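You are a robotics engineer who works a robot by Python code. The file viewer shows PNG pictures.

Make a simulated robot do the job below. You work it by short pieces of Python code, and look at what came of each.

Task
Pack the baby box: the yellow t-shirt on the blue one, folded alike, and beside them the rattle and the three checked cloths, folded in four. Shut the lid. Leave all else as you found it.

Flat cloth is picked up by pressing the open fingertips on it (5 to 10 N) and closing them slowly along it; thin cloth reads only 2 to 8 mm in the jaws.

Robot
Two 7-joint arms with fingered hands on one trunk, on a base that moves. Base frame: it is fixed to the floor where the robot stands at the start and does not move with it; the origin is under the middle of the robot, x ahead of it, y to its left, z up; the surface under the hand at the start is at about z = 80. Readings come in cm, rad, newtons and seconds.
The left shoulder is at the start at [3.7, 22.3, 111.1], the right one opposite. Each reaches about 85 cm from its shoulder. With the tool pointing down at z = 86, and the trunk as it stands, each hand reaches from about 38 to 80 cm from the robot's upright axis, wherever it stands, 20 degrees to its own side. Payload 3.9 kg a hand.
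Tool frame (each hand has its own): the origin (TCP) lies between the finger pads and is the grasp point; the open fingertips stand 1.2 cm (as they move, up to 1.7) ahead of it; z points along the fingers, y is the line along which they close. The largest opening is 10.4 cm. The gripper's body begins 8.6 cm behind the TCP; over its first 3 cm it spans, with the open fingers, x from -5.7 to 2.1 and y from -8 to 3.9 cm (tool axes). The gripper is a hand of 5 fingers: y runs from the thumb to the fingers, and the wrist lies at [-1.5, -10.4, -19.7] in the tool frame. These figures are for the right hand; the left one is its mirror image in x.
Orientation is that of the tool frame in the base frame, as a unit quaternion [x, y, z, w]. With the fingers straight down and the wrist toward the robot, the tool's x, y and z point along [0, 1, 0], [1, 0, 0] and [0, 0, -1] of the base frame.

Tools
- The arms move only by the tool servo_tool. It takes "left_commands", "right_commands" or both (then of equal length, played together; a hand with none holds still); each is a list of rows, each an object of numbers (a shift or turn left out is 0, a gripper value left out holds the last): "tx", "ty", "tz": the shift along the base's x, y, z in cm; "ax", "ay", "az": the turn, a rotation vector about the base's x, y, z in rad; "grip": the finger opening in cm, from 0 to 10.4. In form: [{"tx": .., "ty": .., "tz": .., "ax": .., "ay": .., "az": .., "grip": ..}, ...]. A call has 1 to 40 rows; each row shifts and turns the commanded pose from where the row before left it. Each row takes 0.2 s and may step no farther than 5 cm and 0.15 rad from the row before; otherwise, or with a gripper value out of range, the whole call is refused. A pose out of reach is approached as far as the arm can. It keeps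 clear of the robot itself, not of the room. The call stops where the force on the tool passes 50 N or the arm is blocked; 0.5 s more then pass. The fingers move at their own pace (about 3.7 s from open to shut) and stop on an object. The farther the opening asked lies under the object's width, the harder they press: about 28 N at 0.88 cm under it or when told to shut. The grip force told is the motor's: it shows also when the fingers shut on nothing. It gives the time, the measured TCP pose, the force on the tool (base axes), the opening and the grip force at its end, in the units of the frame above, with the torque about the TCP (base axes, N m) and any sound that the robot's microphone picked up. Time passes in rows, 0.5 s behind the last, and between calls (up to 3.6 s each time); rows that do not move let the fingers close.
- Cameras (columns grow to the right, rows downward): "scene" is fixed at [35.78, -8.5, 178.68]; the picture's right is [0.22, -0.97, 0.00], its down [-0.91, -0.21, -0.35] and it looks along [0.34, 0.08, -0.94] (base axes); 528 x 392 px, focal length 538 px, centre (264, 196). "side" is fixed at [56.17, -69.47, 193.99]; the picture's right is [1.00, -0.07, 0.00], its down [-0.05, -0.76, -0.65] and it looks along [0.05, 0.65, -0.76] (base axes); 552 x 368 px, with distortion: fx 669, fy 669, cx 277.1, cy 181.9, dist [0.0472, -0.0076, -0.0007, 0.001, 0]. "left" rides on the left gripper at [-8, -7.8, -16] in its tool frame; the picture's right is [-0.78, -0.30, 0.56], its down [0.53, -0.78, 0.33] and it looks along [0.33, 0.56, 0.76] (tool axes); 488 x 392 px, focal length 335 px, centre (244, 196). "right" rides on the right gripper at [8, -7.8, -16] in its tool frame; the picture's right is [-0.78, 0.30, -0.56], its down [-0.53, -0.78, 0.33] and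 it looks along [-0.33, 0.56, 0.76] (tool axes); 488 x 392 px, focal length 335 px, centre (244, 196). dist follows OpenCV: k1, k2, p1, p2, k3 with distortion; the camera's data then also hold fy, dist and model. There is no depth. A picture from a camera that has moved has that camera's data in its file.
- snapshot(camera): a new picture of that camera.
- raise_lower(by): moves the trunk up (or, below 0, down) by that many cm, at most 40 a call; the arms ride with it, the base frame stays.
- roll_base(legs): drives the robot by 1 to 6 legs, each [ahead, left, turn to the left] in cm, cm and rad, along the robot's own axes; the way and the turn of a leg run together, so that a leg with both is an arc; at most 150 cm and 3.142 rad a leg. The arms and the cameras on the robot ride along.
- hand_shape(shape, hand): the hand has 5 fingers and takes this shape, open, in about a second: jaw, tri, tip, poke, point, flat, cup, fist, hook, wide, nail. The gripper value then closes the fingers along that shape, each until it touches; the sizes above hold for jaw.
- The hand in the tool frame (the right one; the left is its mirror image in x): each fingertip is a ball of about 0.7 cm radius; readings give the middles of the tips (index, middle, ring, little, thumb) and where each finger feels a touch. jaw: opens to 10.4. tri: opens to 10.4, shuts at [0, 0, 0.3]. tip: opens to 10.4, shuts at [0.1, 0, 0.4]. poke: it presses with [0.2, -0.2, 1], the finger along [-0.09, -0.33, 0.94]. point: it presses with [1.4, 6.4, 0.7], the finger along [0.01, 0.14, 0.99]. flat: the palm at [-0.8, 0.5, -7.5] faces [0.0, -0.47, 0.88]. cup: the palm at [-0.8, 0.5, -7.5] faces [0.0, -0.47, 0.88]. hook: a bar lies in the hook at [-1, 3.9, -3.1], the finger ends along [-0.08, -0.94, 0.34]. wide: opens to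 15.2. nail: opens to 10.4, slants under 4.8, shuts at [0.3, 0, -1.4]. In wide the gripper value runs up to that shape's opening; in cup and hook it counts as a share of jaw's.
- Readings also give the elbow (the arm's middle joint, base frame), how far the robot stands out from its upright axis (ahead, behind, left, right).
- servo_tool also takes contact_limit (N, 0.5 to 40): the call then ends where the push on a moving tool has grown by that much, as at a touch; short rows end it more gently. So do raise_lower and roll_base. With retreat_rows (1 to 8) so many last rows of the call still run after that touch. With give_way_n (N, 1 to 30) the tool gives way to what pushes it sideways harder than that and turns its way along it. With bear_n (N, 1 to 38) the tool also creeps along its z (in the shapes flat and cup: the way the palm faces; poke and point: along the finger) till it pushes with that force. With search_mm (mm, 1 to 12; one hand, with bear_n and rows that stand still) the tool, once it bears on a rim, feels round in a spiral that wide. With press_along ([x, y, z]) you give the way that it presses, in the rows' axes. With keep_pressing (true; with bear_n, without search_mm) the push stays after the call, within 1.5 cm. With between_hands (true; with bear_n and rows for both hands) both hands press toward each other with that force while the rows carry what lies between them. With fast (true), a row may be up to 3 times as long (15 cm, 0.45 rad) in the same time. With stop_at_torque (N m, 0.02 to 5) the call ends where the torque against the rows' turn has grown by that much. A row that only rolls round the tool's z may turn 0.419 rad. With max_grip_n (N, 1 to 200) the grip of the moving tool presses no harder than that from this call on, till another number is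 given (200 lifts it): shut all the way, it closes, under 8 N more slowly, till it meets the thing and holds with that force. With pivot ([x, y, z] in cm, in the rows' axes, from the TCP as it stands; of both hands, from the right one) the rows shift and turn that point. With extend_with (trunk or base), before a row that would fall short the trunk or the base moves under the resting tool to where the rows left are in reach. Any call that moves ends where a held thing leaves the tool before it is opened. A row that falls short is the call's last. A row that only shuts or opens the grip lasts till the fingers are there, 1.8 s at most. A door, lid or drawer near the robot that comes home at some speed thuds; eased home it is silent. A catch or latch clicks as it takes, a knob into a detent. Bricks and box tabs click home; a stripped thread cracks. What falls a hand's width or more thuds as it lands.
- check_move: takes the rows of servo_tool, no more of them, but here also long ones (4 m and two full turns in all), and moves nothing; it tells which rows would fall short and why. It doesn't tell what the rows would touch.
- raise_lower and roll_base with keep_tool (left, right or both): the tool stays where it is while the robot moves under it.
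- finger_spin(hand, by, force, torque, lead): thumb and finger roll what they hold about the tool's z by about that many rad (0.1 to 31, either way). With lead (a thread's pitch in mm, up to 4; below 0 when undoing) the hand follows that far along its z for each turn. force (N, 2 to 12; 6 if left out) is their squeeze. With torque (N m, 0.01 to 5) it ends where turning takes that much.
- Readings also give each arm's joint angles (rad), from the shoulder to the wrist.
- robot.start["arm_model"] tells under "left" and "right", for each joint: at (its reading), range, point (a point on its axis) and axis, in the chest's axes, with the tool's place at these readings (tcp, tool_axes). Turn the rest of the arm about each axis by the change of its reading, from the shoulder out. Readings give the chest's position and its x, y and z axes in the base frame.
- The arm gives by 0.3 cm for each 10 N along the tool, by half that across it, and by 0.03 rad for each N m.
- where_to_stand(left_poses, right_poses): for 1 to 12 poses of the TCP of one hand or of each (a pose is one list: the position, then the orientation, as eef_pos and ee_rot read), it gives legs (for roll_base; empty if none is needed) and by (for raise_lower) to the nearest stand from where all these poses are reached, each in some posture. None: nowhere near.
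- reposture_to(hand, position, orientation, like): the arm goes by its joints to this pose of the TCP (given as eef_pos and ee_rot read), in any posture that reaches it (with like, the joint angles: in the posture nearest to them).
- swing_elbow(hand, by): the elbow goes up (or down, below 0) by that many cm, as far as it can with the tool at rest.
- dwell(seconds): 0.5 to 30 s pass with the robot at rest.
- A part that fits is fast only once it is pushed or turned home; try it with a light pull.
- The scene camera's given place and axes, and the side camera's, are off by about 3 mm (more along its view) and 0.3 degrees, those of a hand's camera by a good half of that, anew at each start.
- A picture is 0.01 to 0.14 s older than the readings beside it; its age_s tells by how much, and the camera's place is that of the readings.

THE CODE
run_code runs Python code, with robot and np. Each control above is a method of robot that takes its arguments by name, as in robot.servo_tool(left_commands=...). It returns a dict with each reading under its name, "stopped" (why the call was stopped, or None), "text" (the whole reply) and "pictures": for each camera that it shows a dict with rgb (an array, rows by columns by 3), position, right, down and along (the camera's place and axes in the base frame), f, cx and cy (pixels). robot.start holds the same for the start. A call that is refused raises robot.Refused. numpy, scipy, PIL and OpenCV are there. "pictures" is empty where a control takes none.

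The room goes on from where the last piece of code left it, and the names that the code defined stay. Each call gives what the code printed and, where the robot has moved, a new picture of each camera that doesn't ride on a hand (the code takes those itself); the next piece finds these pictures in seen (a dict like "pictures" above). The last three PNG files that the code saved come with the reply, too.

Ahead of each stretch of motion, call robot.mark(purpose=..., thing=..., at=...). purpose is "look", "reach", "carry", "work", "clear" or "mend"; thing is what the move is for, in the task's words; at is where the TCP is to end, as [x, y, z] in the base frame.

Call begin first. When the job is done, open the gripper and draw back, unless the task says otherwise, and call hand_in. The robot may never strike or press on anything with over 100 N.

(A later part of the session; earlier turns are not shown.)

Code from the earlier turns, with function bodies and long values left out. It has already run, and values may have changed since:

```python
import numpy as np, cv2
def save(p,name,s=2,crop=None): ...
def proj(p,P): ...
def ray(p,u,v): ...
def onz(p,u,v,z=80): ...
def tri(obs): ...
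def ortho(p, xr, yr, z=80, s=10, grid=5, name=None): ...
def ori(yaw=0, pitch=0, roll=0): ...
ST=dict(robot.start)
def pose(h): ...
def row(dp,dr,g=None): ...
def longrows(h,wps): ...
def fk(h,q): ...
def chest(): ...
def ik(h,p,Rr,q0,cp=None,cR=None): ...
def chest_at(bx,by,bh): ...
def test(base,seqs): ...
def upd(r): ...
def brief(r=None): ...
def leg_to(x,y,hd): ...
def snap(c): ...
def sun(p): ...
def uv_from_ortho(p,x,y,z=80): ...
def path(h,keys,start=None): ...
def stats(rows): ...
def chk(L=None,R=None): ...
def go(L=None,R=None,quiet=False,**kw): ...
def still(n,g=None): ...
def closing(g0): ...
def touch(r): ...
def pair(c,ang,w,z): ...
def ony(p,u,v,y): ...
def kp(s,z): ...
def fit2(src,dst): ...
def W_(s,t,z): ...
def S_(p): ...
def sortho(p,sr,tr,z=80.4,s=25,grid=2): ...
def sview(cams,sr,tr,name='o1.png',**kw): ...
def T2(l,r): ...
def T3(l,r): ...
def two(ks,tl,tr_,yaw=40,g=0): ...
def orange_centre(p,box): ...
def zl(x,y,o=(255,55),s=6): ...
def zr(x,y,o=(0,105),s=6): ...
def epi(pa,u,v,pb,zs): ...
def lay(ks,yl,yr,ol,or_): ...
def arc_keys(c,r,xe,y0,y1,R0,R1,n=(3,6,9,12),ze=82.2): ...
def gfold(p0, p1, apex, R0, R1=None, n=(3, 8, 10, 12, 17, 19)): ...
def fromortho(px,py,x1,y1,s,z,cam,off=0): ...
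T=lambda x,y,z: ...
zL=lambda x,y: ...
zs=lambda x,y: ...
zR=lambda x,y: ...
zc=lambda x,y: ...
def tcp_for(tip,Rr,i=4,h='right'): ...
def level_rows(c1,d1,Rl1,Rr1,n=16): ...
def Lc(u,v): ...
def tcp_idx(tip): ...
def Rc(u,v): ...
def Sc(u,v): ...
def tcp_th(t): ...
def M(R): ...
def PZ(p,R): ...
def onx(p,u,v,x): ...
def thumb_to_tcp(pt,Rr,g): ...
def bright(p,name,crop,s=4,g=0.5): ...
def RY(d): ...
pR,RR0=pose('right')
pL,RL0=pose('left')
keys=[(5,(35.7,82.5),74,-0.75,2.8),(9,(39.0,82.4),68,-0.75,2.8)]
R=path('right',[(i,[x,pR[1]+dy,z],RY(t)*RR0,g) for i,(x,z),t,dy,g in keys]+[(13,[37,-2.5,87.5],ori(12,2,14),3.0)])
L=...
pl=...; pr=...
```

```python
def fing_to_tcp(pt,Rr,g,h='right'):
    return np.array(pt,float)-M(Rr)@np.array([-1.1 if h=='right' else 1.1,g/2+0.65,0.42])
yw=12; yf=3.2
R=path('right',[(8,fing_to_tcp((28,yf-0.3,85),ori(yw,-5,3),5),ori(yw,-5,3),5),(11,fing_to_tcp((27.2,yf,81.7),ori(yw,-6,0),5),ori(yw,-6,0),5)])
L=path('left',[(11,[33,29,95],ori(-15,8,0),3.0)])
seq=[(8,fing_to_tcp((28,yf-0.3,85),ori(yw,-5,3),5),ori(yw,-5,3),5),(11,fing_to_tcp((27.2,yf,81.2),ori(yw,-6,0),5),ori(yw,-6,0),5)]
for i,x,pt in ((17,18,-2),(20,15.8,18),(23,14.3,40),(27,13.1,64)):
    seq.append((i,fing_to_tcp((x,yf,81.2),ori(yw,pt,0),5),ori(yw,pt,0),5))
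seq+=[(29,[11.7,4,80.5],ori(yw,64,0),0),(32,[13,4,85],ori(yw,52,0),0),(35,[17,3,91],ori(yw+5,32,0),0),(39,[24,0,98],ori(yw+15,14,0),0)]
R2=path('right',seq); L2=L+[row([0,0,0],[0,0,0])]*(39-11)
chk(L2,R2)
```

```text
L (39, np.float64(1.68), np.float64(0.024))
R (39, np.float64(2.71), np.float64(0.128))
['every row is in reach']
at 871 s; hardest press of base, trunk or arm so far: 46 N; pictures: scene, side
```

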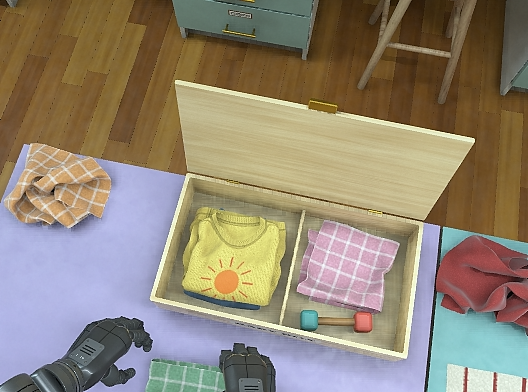

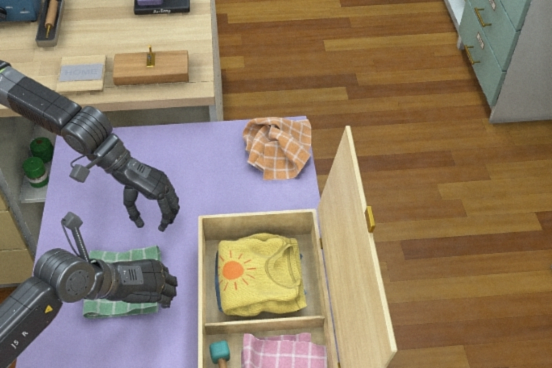

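```python
robot.mark(purpose='reach',thing='green checked cloth',at=[24,3.7,82])
go(L,R,quiet=True)
go(None,still(3),bear_n=4,press_along=[0,0,-1])
def tips(h):
    p,Rr=pose(h); return np.array([(p+M(Rr)@np.array(t)) for t in ST[h+'_fingertips']]).round(2)
print(tips('right'))
zf=tips('right')[1,2]
robot.mark(purpose='work',thing='green checked cloth',at=[13,3.7,80.5])
seq=[(i,fing_to_tcp((x,yf,zf),ori(yw,pt,0),5),ori(yw,pt,0),5) for i,x,pt in ((7,18,-2),(10,15.8,18))]
go(None,path('right',seq),bear_n=4,press_along=[0,0,-1])
print(tips('right'))
pr=snap('right'); ps=snap('side')
save(pr,'right.png',2); o=ortho(ps,(6,42),(-12,22),80.8,24,2,'o3.png')
```

```text
t=874.8 stopped=None
left: p=[33.05, 28.95, 95.04] F=[-0.1, -0.2, 0.2] gap=3.08 gf=0.1 q=[1.75, 1.08, -1.62, 1.5, 1.44, -0.82, 0.23]
right: p=[23.95, 3.61, 82.32] F=[1.0, 0.9, 1.2] gap=4.97 gf=0.0 q=[1.41, 0.07, -1.49, 1.41, 0.82, -1.35, 1.16]
[[26.78  4.77 81.57]
 [27.27  3.16 81.6 ]
 [27.57  1.49 81.95]
 [28.35  0.22 83.1 ]
 [20.72  2.86 82.32]]
t=877.4 stopped=None
left: p=[33.04, 28.94, 95.06] F=[0.0, -0.3, 0.3] gap=3.08 gf=0.0 q=[1.75, 1.08, -1.62, 1.5, 1.44, -0.82, 0.23]
right: p=[12.5, 3.6, 80.89] F=[2.1, 1.3, 1.3] gap=5.02 gf=0.2 q=[1.28, 0.13, -1.74, 1.99, 0.18, -1.65, 1.66]
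[[15.45  4.89 81.5 ]
 [15.83  3.16 81.54]
 [16.01  1.47 81.85]
 [16.28  0.1  83.12]
 [ 9.55  2.89 79.53]]
at 878 s; hardest press of base, trunk or arm so far: 46 N; pictures: scene, side, right.png, o3.png
```

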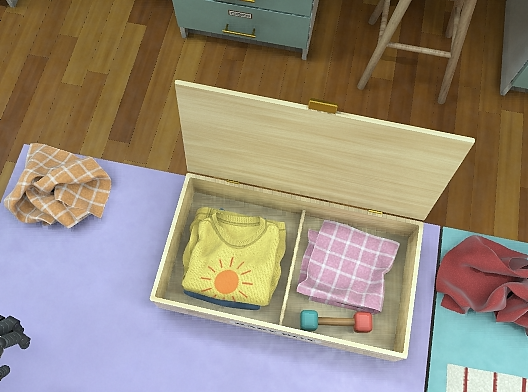

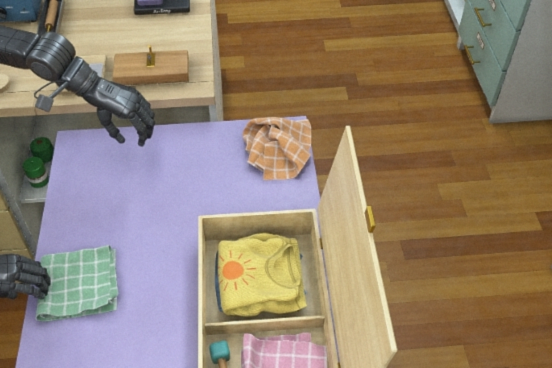

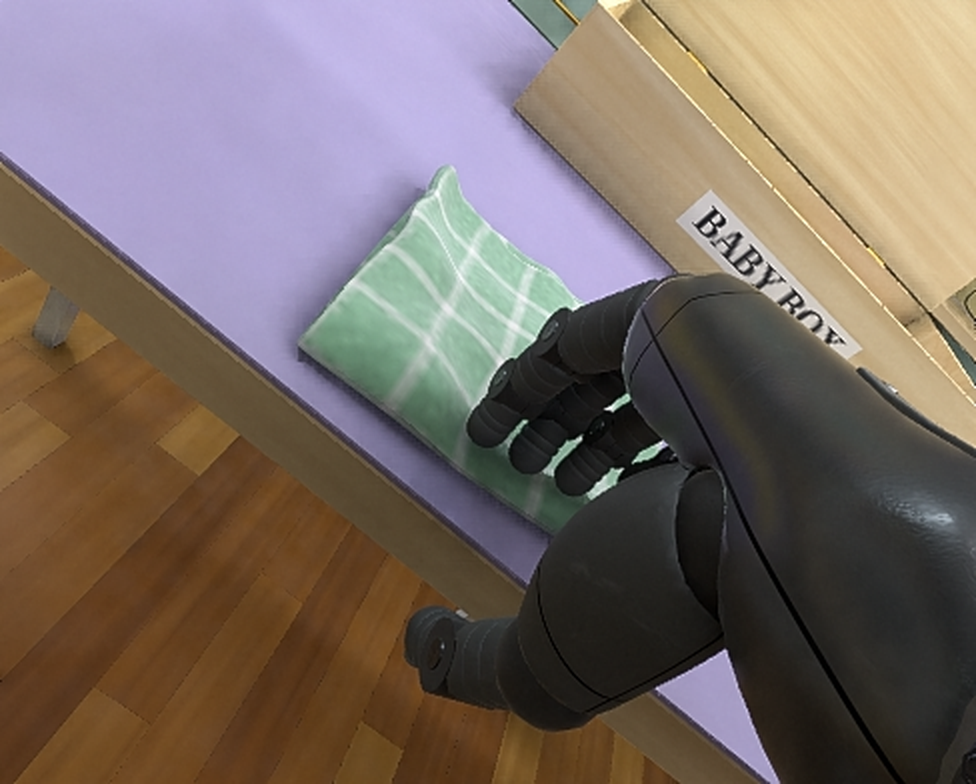

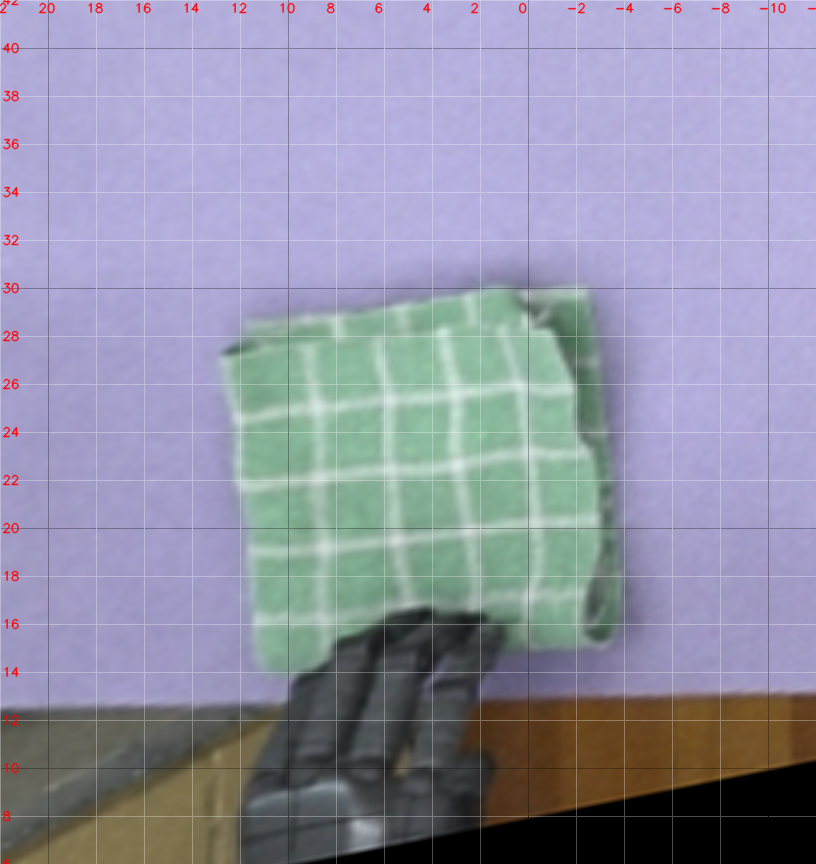

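```python
robot.mark(purpose='mend',thing='green checked cloth',at=[14.8,3.9,80.6])
seq=[(5,fing_to_tcp((18.0,yf+0.1,81.55),ori(yw,24,0),5),ori(yw,24,0),5)]
go(None,path('right',seq))
print(tips('right'))
pr=snap('right'); ps=snap('side')
save(pr,'right.png',2); o=ortho(ps,(6,42),(-12,22),80.8,24,2,'o3.png')
```

```text
t=878.9 stopped=None
left: p=[33.04, 28.94, 95.03] F=[0.0, -0.2, 0.3] gap=3.08 gf=0.0 q=[1.75, 1.08, -1.62, 1.5, 1.44, -0.82, 0.23]
right: p=[14.78, 3.77, 80.63] F=[0.3, 0.8, 0.9] gap=5.06 gf=0.2 q=[1.29, 0.13, -1.79, 1.94, 0.06, -1.6, 1.7]
[[17.66  5.05 81.55]
 [18.04  3.32 81.58]
 [18.18  1.62 81.87]
 [18.34  0.22 83.13]
 [11.9   3.25 78.95]]
at 879 s; hardest press of base, trunk or arm so far: 46 N; pictures: scene, side, right.png, o3.png
```

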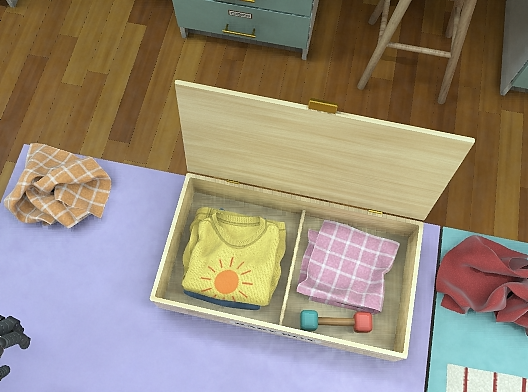

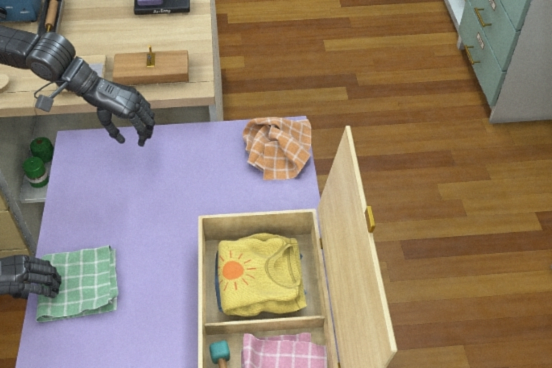

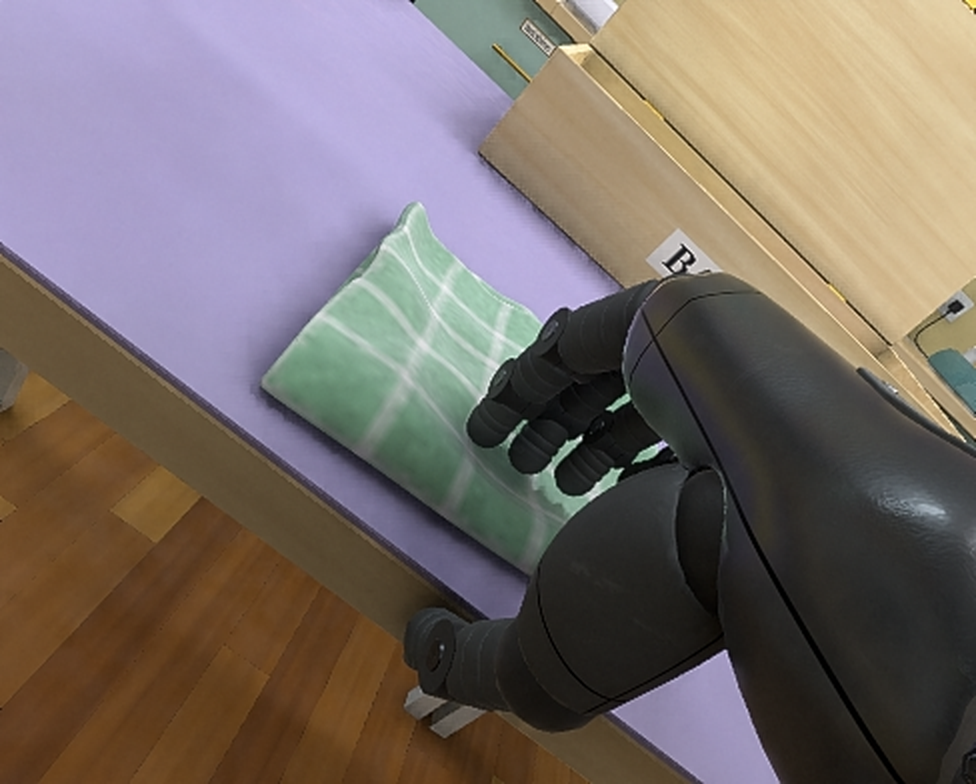

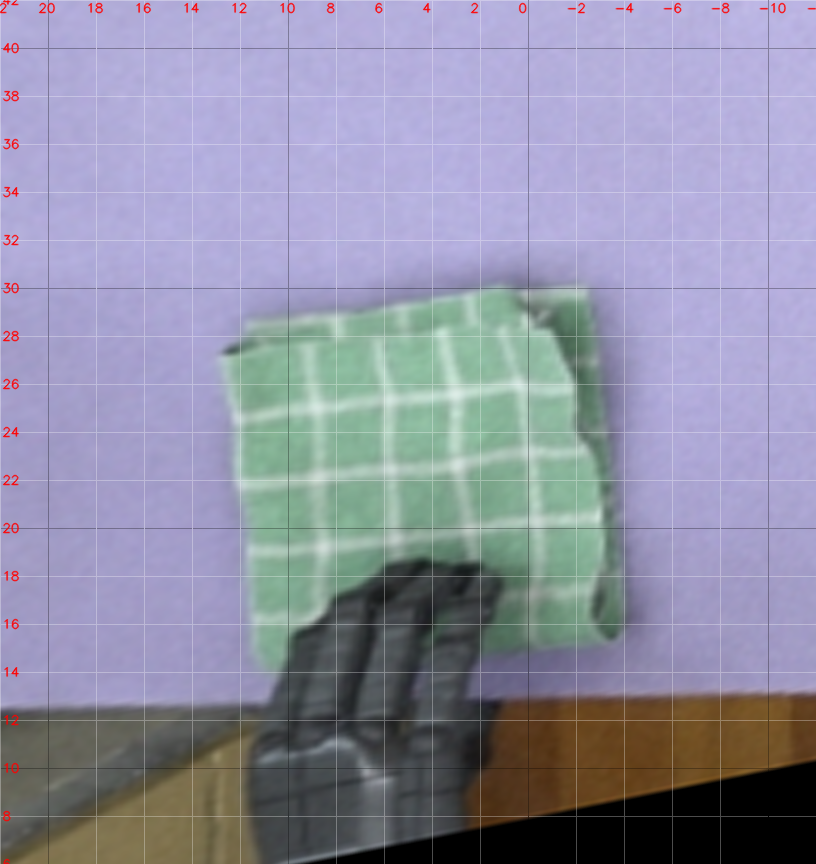

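```python
robot.mark(purpose='work',thing='green checked cloth',at=[11.5,3.7,78.3])
go(None,path('right',[(2,fing_to_tcp((17.8,yf+0.1,81.2),ori(yw,24,0),5),ori(yw,24,0),5)])+still(2),bear_n=6,press_along=[0,0,-1])
print(tips('right'))
zf=tips('right')[1,2]
seq=[(i,fing_to_tcp((x,yf,zf),ori(yw,pt,0),5),ori(yw,pt,0),5) for i,x,pt in ((4,15.3,40),(9,13.2,62))]
go(None,path('right',seq),bear_n=6,press_along=[0,0,-1])
print(tips('right'))
pr=snap('right'); ps=snap('side')
save(pr,'right.png',2); o=ortho(ps,(6,42),(-12,22),80.8,24,2,'o3.png')
```

```text
t=879.9 stopped=None
left: p=[33.01, 28.94, 95.08] F=[0.0, -0.1, 0.3] gap=3.08 gf=0.0 q=[1.75, 1.08, -1.62, 1.5, 1.44, -0.82, 0.23]
right: p=[14.64, 3.73, 80.0] F=[0.8, 1.7, 5.2] gap=5.08 gf=0.0 q=[1.27, 0.13, -1.81, 1.93, 0.03, -1.61, 1.72]
[[17.51  4.98 80.96]
 [17.95  3.21 81.16]
 [18.01  1.55 81.29]
 [18.13  0.14 82.54]
 [11.79  3.16 78.36]]
t=882.2 stopped=None
left: p=[33.04, 28.95, 95.05] F=[0.2, -0.2, 0.2] gap=3.08 gf=0.0 q=[1.75, 1.08, -1.62, 1.5, 1.44, -0.82, 0.23]
right: p=[11.09, 3.91, 78.55] F=[1.8, 0.9, 1.1] gap=5.06 gf=0.1 q=[1.08, 0.01, -2.19, 1.74, -0.78, -1.9, 1.95]
[[12.78  4.92 81.17]
 [13.19  3.21 81.2 ]
 [13.15  1.46 81.29]
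 [12.57 -0.1  82.19]
 [ 9.78  3.66 75.49]]
at 882 s; hardest press of base, trunk or arm so far: 46 N; pictures: scene, side, right.png, o3.png
```

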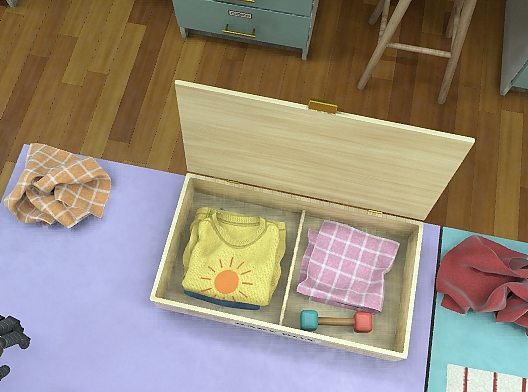

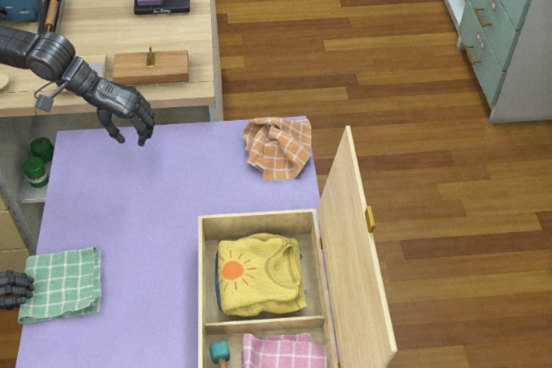

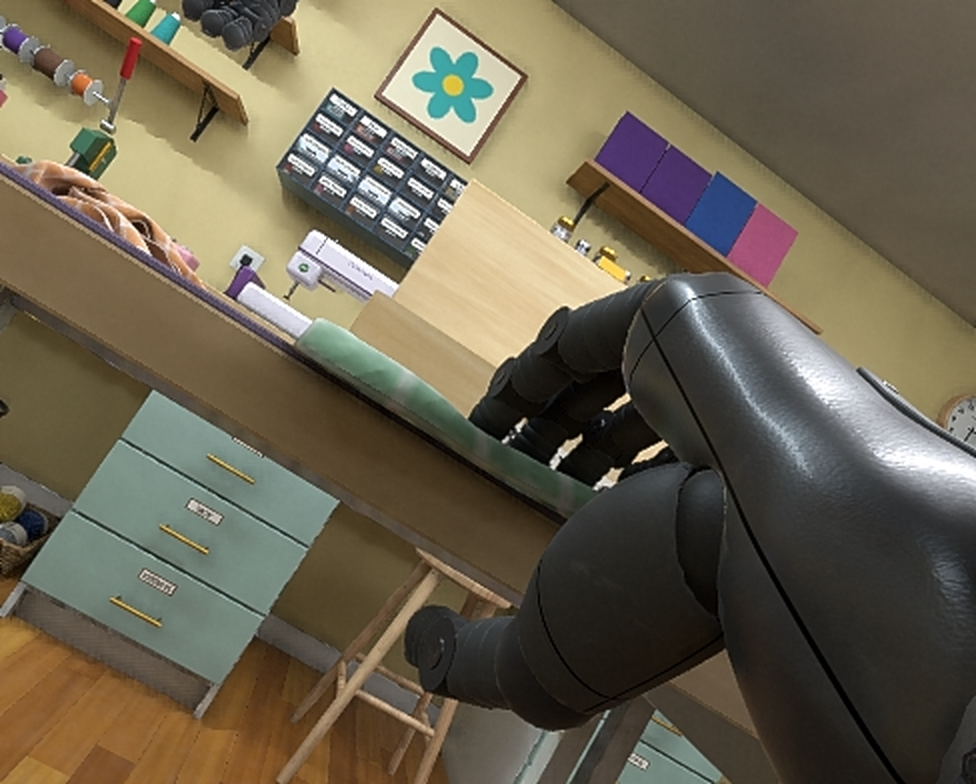

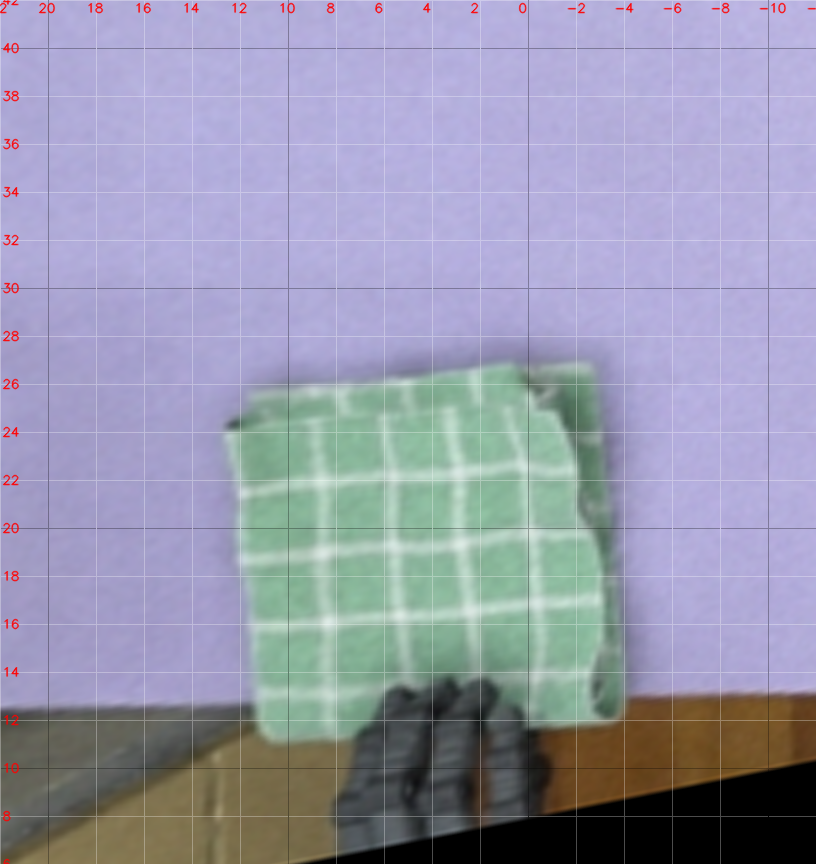

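```python
robot.mark(purpose='work',thing='green checked cloth',at=[11.1,3.9,78.2])
O=ori(yw,62,0)
go(None,path('right',[(1,fing_to_tcp((13.5,yf,81.7),O,5),O,5),(4,fing_to_tcp((15.1,yf,81.6),O,5),O,5),(6,fing_to_tcp((15.1,yf,80.9),O,5),O,5)]),quiet=True)
go(None,still(2),bear_n=6,press_along=[0,0,-1])
print(tips('right'))
go(None,[row([-0.45,0,0],[0,0,0],5)]*4,bear_n=6,press_along=[0,0,-1])
print(tips('right'))
pr=snap('right'); ps=snap('side')
save(pr,'right.png',2); o=ortho(ps,(6,42),(-12,22),80.8,24,2,'o3.png')
```

```text
t=885.1 stopped=None
left: p=[33.04, 28.95, 95.04] F=[0.2, -0.6, 0.1] gap=3.08 gf=0.0 q=[1.75, 1.08, -1.62, 1.5, 1.45, -0.82, 0.23]
right: p=[13.06, 3.86, 78.23] F=[1.1, 1.7, 5.2] gap=5.06 gf=0.0 q=[0.97, 0.09, -2.04, 1.69, -0.92, -1.74, 1.88]
[[14.72  4.81 80.91]
 [15.13  3.21 80.95]
 [15.09  1.4  80.98]
 [14.51 -0.16 81.87]
 [11.78  3.62 75.16]]
t=886.3 stopped=None
left: p=[33.03, 28.94, 95.06] F=[0.2, -0.4, 0.2] gap=3.08 gf=0.0 q=[1.75, 1.08, -1.62, 1.5, 1.45, -0.82, 0.23]
right: p=[11.37, 3.9, 78.23] F=[2.7, 1.1, 6.2] gap=5.06 gf=0.0 q=[0.94, 0.09, -2.05, 1.71, -0.94, -1.77, 1.86]
[[13.03  4.84 80.92]
 [13.44  3.24 80.95]
 [13.4   1.43 80.98]
 [12.81 -0.13 81.86]
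 [10.09  3.67 75.16]]
at 886 s; hardest press of base, trunk or arm so far: 46 N; pictures: scene, side, right.png, o3.png
```

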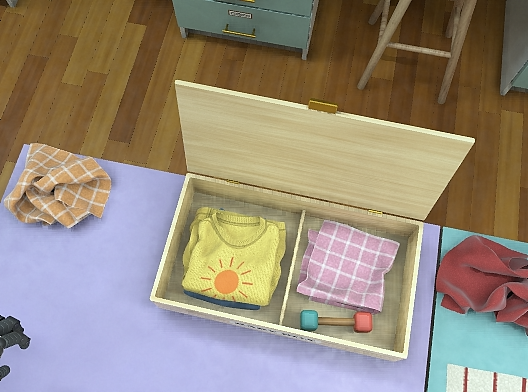

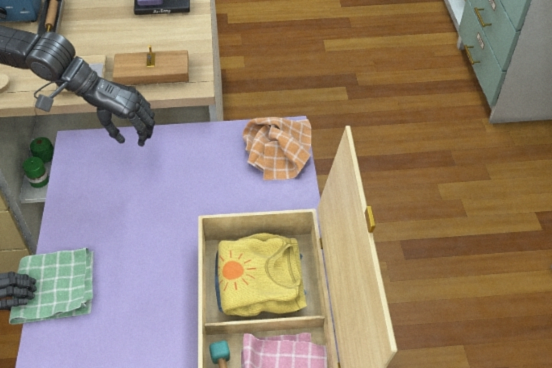

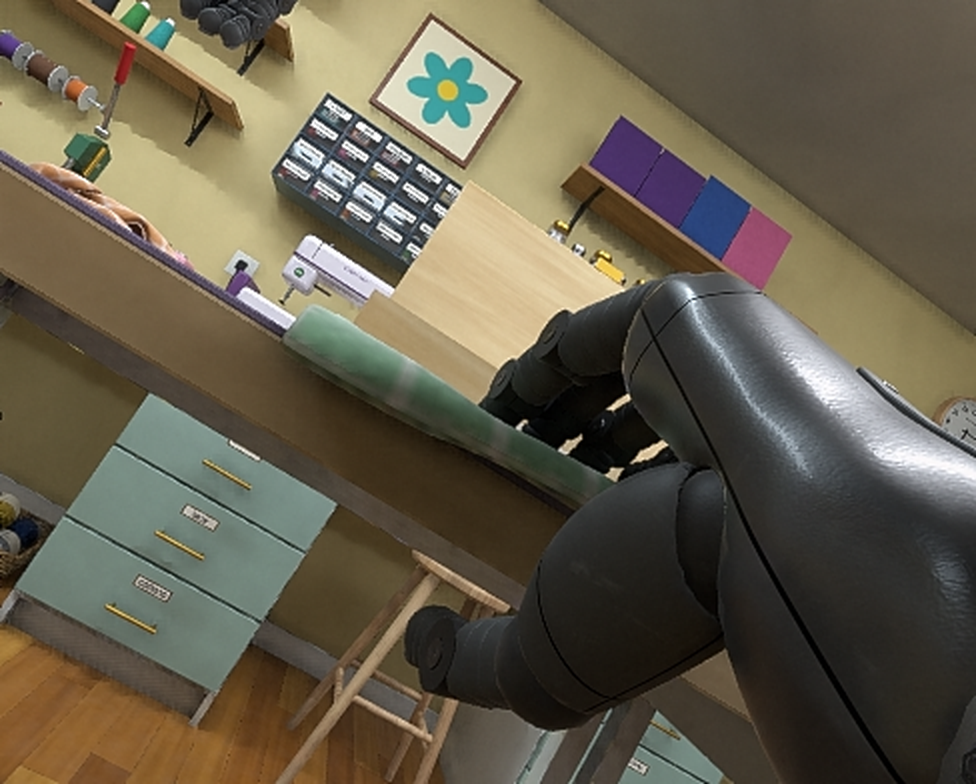

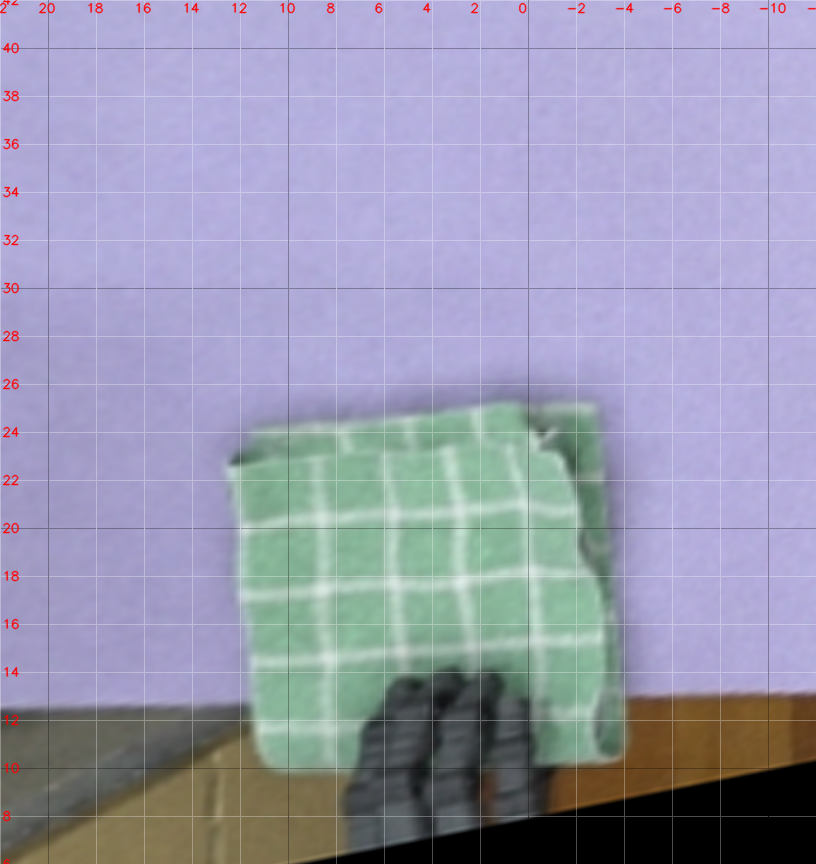

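```python
robot.mark(purpose='reach',thing='green checked cloth',at=[11.7,3.8,80.4])
R=path('right',[(1,fing_to_tcp((13.45,yf,81.6),O,4.7),O,4.7),(7,thumb_to_tcp((11.6,3.75,79.2),O,1.3),O,1.3),(10,thumb_to_tcp((11.6,3.75,79.5),O,0.3),O,0)])+still(3,0)
go(None,R,max_grip_n=18)
print(tips('right'))
pr=snap('right'); ps=snap('side')
save(pr,'right.png',2); o=ortho(ps,(6,42),(-12,22),80.8,24,2,'o3.png')
```

```text
t=890.4 stopped=None
left: p=[33.0, 28.95, 95.06] F=[0.0, -0.2, 0.0] gap=3.08 gf=0.0 q=[1.75, 1.08, -1.62, 1.5, 1.45, -0.82, 0.23]
right: p=[11.75, 3.82, 80.7] F=[3.0, 1.0, 9.9] gap=0.0 gf=17.8 q=[0.83, 0.16, -1.86, 1.79, -1.06, -1.62, 1.7]
[[12.36  4.65 81.11]
 [12.66  2.88 80.96]
 [12.61  1.19 80.98]
 [11.65 -0.54 81.37]
 [11.79  3.85 79.93]]
at 890 s; hardest press of base, trunk or arm so far: 46 N; pictures: scene, side, right.png, o3.png
```

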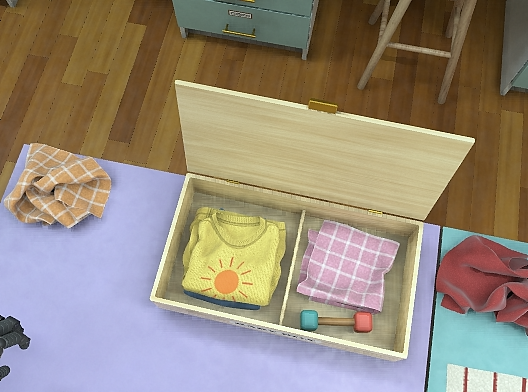

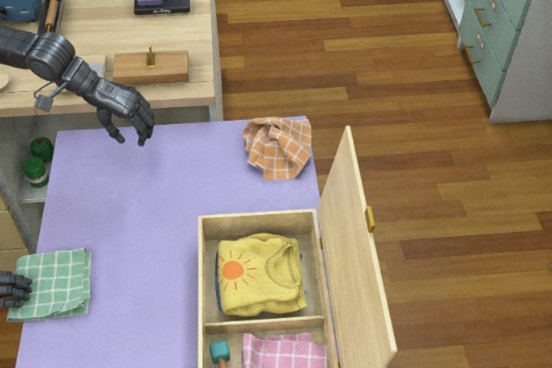

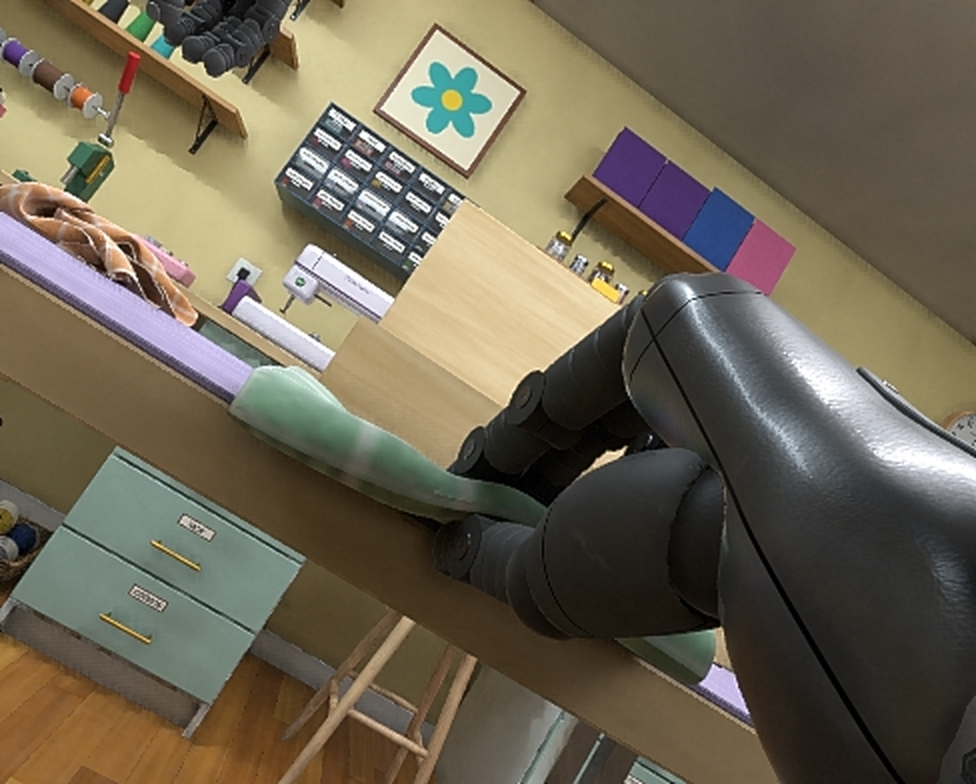

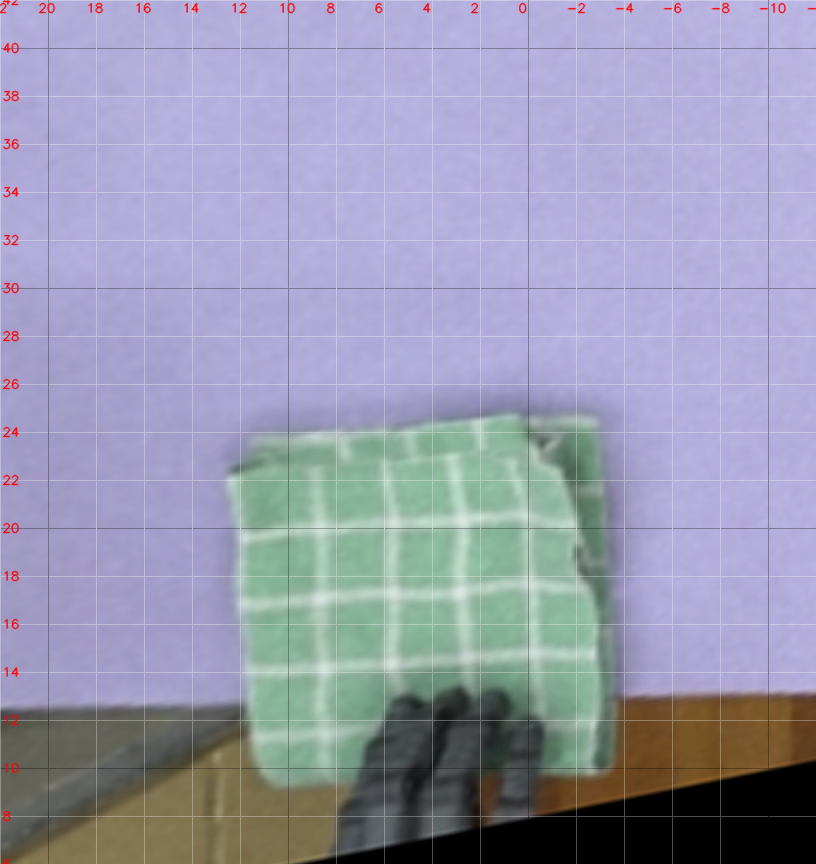

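```python
robot.mark(purpose='carry',thing='green checked cloth',at=[55.6,-19,84.8])
R=path('right',[(3,[12.2,3.8,84.3],ori(yw,57,0),0),(7,[16,3,91],ori(yw-2,48,0),0),(11,[23,-3,98],ori(yw-6,42,0),0),(15,[30,-12,103],ori(2,40,0),0)])
if chk(None,R):
    go(None,R)
    pr=snap('right'); ps=snap('side'); pl=snap('left')
    save(pr,'right.png',2); save(ps,'side.png',3,(0,150,300,368)); save(pl,'left.png',2)
```

```text
R (15, np.float64(3.27), np.float64(0.04))
['every row is in reach']
t=893.9 stopped=None
left: p=[33.05, 28.92, 95.04] F=[-0.1, -0.3, 0.1] gap=3.08 gf=0.0 q=[1.75, 1.08, -1.62, 1.5, 1.45, -0.82, 0.23]
right: p=[30.03, -12.07, 102.53] F=[1.3, 1.4, 0.9] gap=0.0 gf=18.0 q=[1.22, 0.46, -1.05, 2.01, 0.05, -1.48, 1.09]
at 895 s; hardest press of base, trunk or arm so far: 46 N; pictures: scene, side, right.png, side.png, left.png
```

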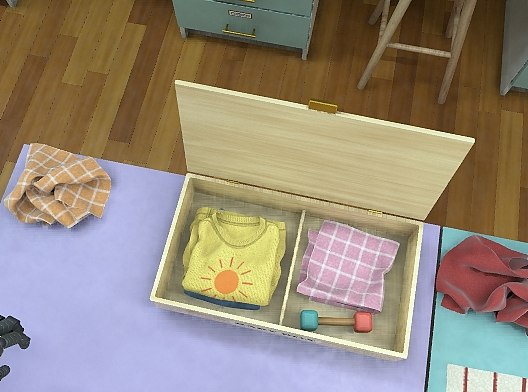

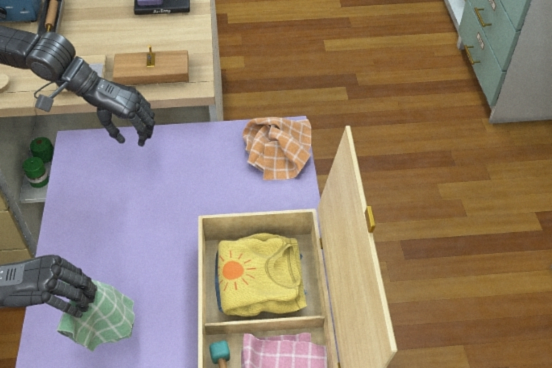

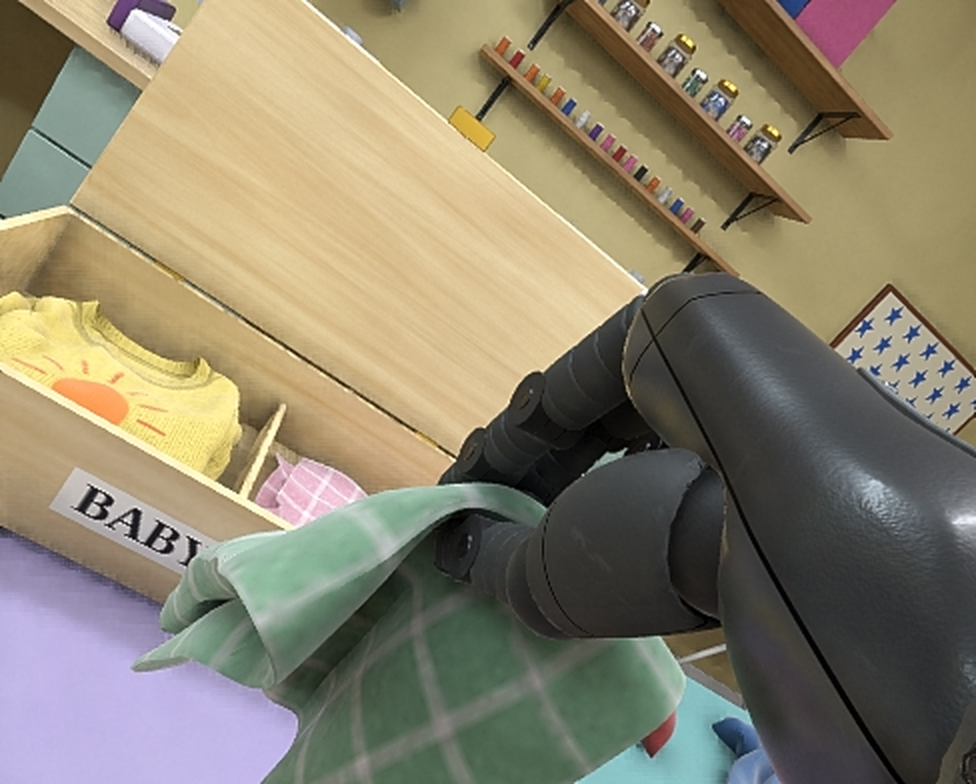

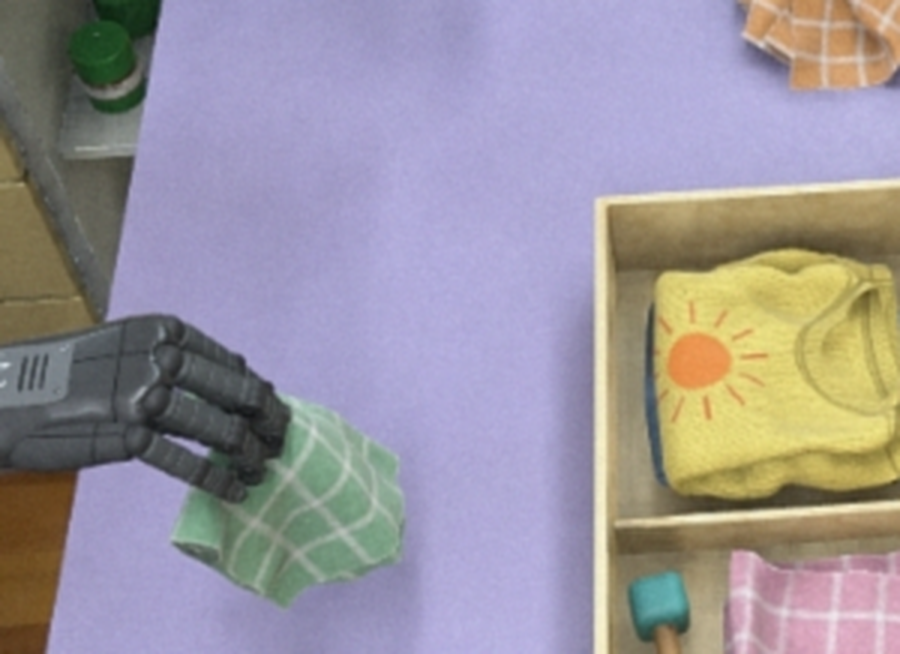

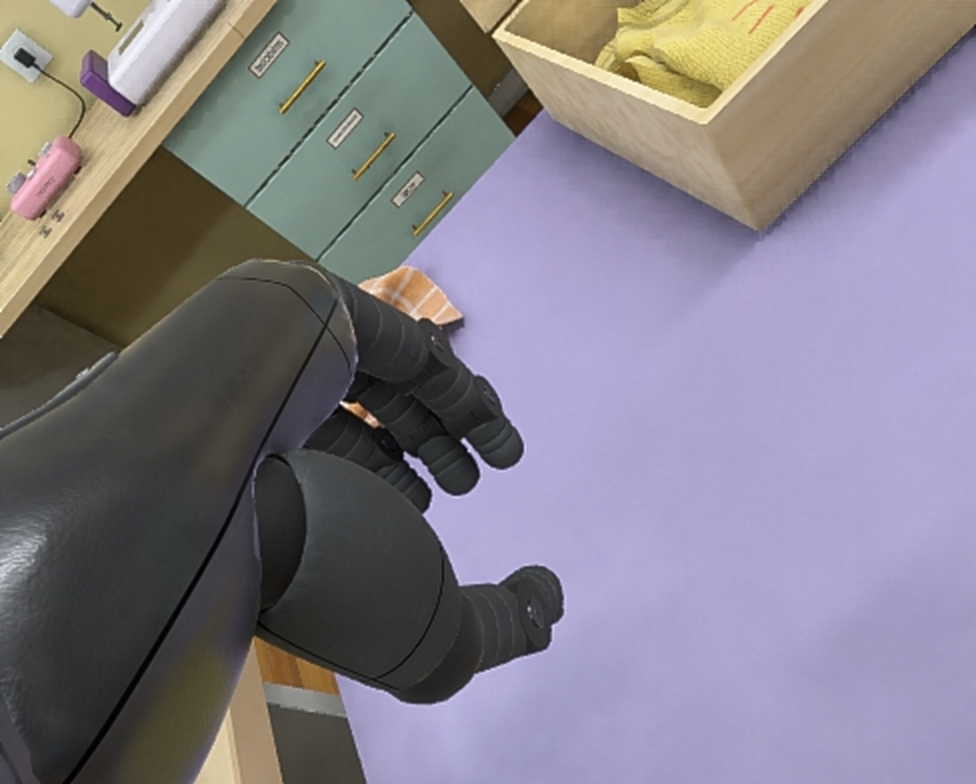

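```python
upd(robot.roll_base(legs=[leg_to(-3,-12,0.15)]))
brief(); print(ST['robot x, y, heading'],ST['left_elbow'],ST['right_elbow'])
R=path('right',[(8,[62,-18.5,100.5],ori(10,14,0),0)])
if chk(None,R):
    go(None,R)
    pr=snap('right'); ps=snap('side'); pc=snap('scene'); pl=snap('left')
    save(pr,'right.png',2); save(ps,'side.png',3,(150,180,420,368)); save(pc,'scene.png',4,(260,150,480,370))
```

```text
t=898.4 stopped=None
left: p=[52.41, 31.84, 95.05] F=[0.1, -0.3, 0.2] gap=3.08 gf=0.1 q=[1.75, 1.08, -1.62, 1.5, 1.45, -0.82, 0.23]
right: p=[55.49, -9.19, 102.55] F=[1.3, 1.4, 0.7] gap=0.0 gf=17.3 q=[1.22, 0.46, -1.05, 2.01, 0.05, -1.48, 1.09]
[-3.78, -11.94, 0.145] [9.7, 40.9, 112.4] [32.6, -42.1, 98.9]
R (8, np.float64(1.44), np.float64(0.055))
['every row is in reach']
t=900.7 stopped=None
left: p=[52.46, 31.84, 95.02] F=[0.3, -0.4, 0.1] gap=3.08 gf=0.1 q=[1.75, 1.08, -1.62, 1.5, 1.45, -0.82, 0.23]
right: p=[61.98, -18.51, 100.47] F=[1.2, 1.6, 0.8] gap=0.0 gf=17.7 q=[1.34, 0.56, -0.89, 1.66, 0.64, -1.45, 0.76]
at 902 s; hardest press of base, trunk or arm so far: 46 N; pictures: scene, side, right.png, side.png, scene.png
```

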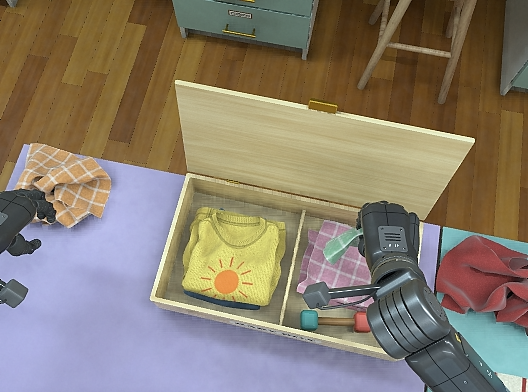

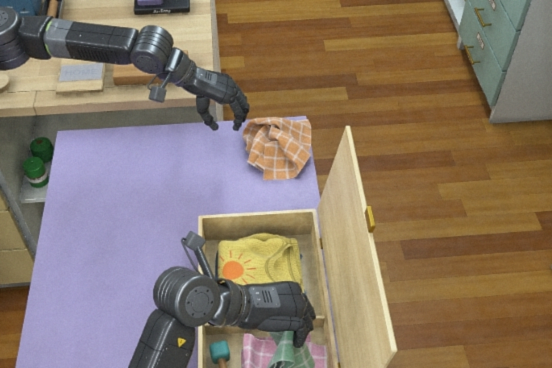

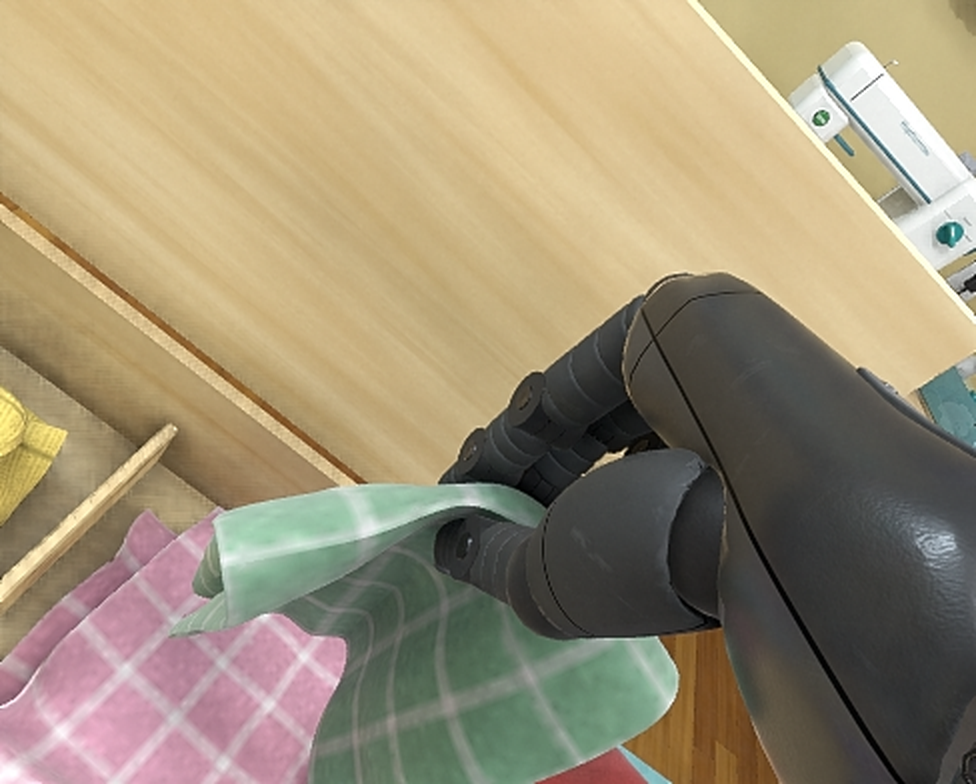

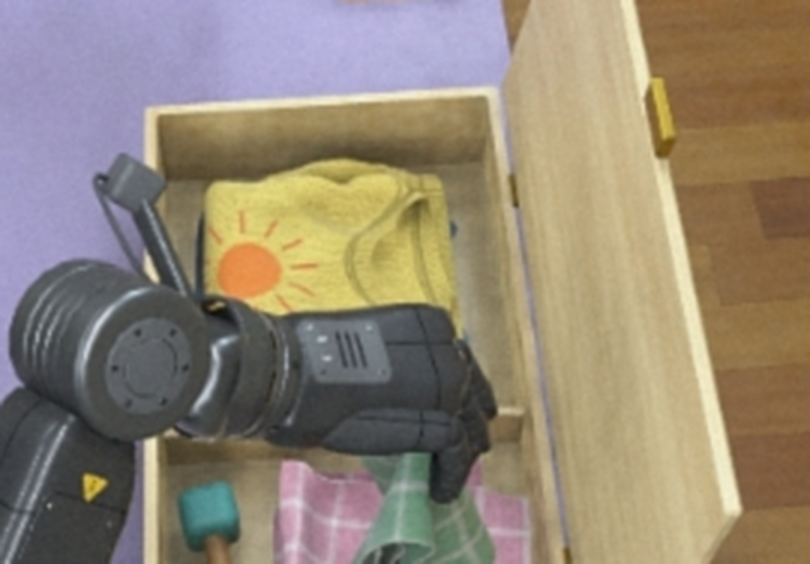

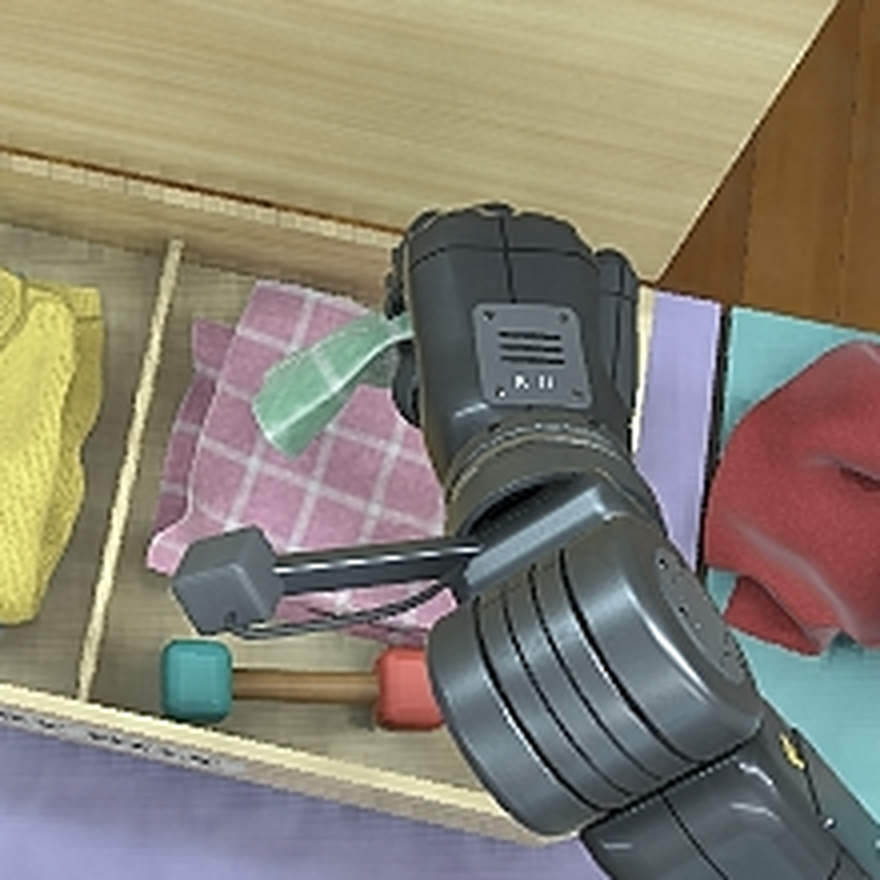

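```python
R=path('right',[(4,[65.8,-19,98],ori(10,20,0),0),(6,[66.2,-19,96],ori(10,20,0),0),(9,[64.6,-19,94.3],ori(10,21,0),0),(12,[62.2,-19,92.5],ori(10,22,0),0)])
if chk(None,R):
    go(None,R,contact_limit=6)
    pr=snap('right'); ps=snap('side'); pc=snap('scene')
    save(pr,'right.png',2); save(ps,'side.png',3,(150,180,420,368)); save(pc,'scene.png',4,(260,150,480,370))
```

```text
R (12, np.float64(1.44), np.float64(0.025))
['every row is in reach']
t=907.8 stopped=None
left: p=[52.44, 31.84, 95.05] F=[0.2, -0.3, 0.0] gap=3.08 gf=0.1 q=[1.75, 1.08, -1.62, 1.5, 1.45, -0.82, 0.23]
right: p=[62.19, -18.95, 92.51] F=[1.0, 1.5, 0.8] gap=0.0 gf=17.7 q=[1.12, 0.63, -0.93, 1.75, 0.39, -1.23, 0.89]
at 908 s; hardest press of base, trunk or arm so far: 46 N; pictures: scene, side, right.png, side.png, scene.png
```

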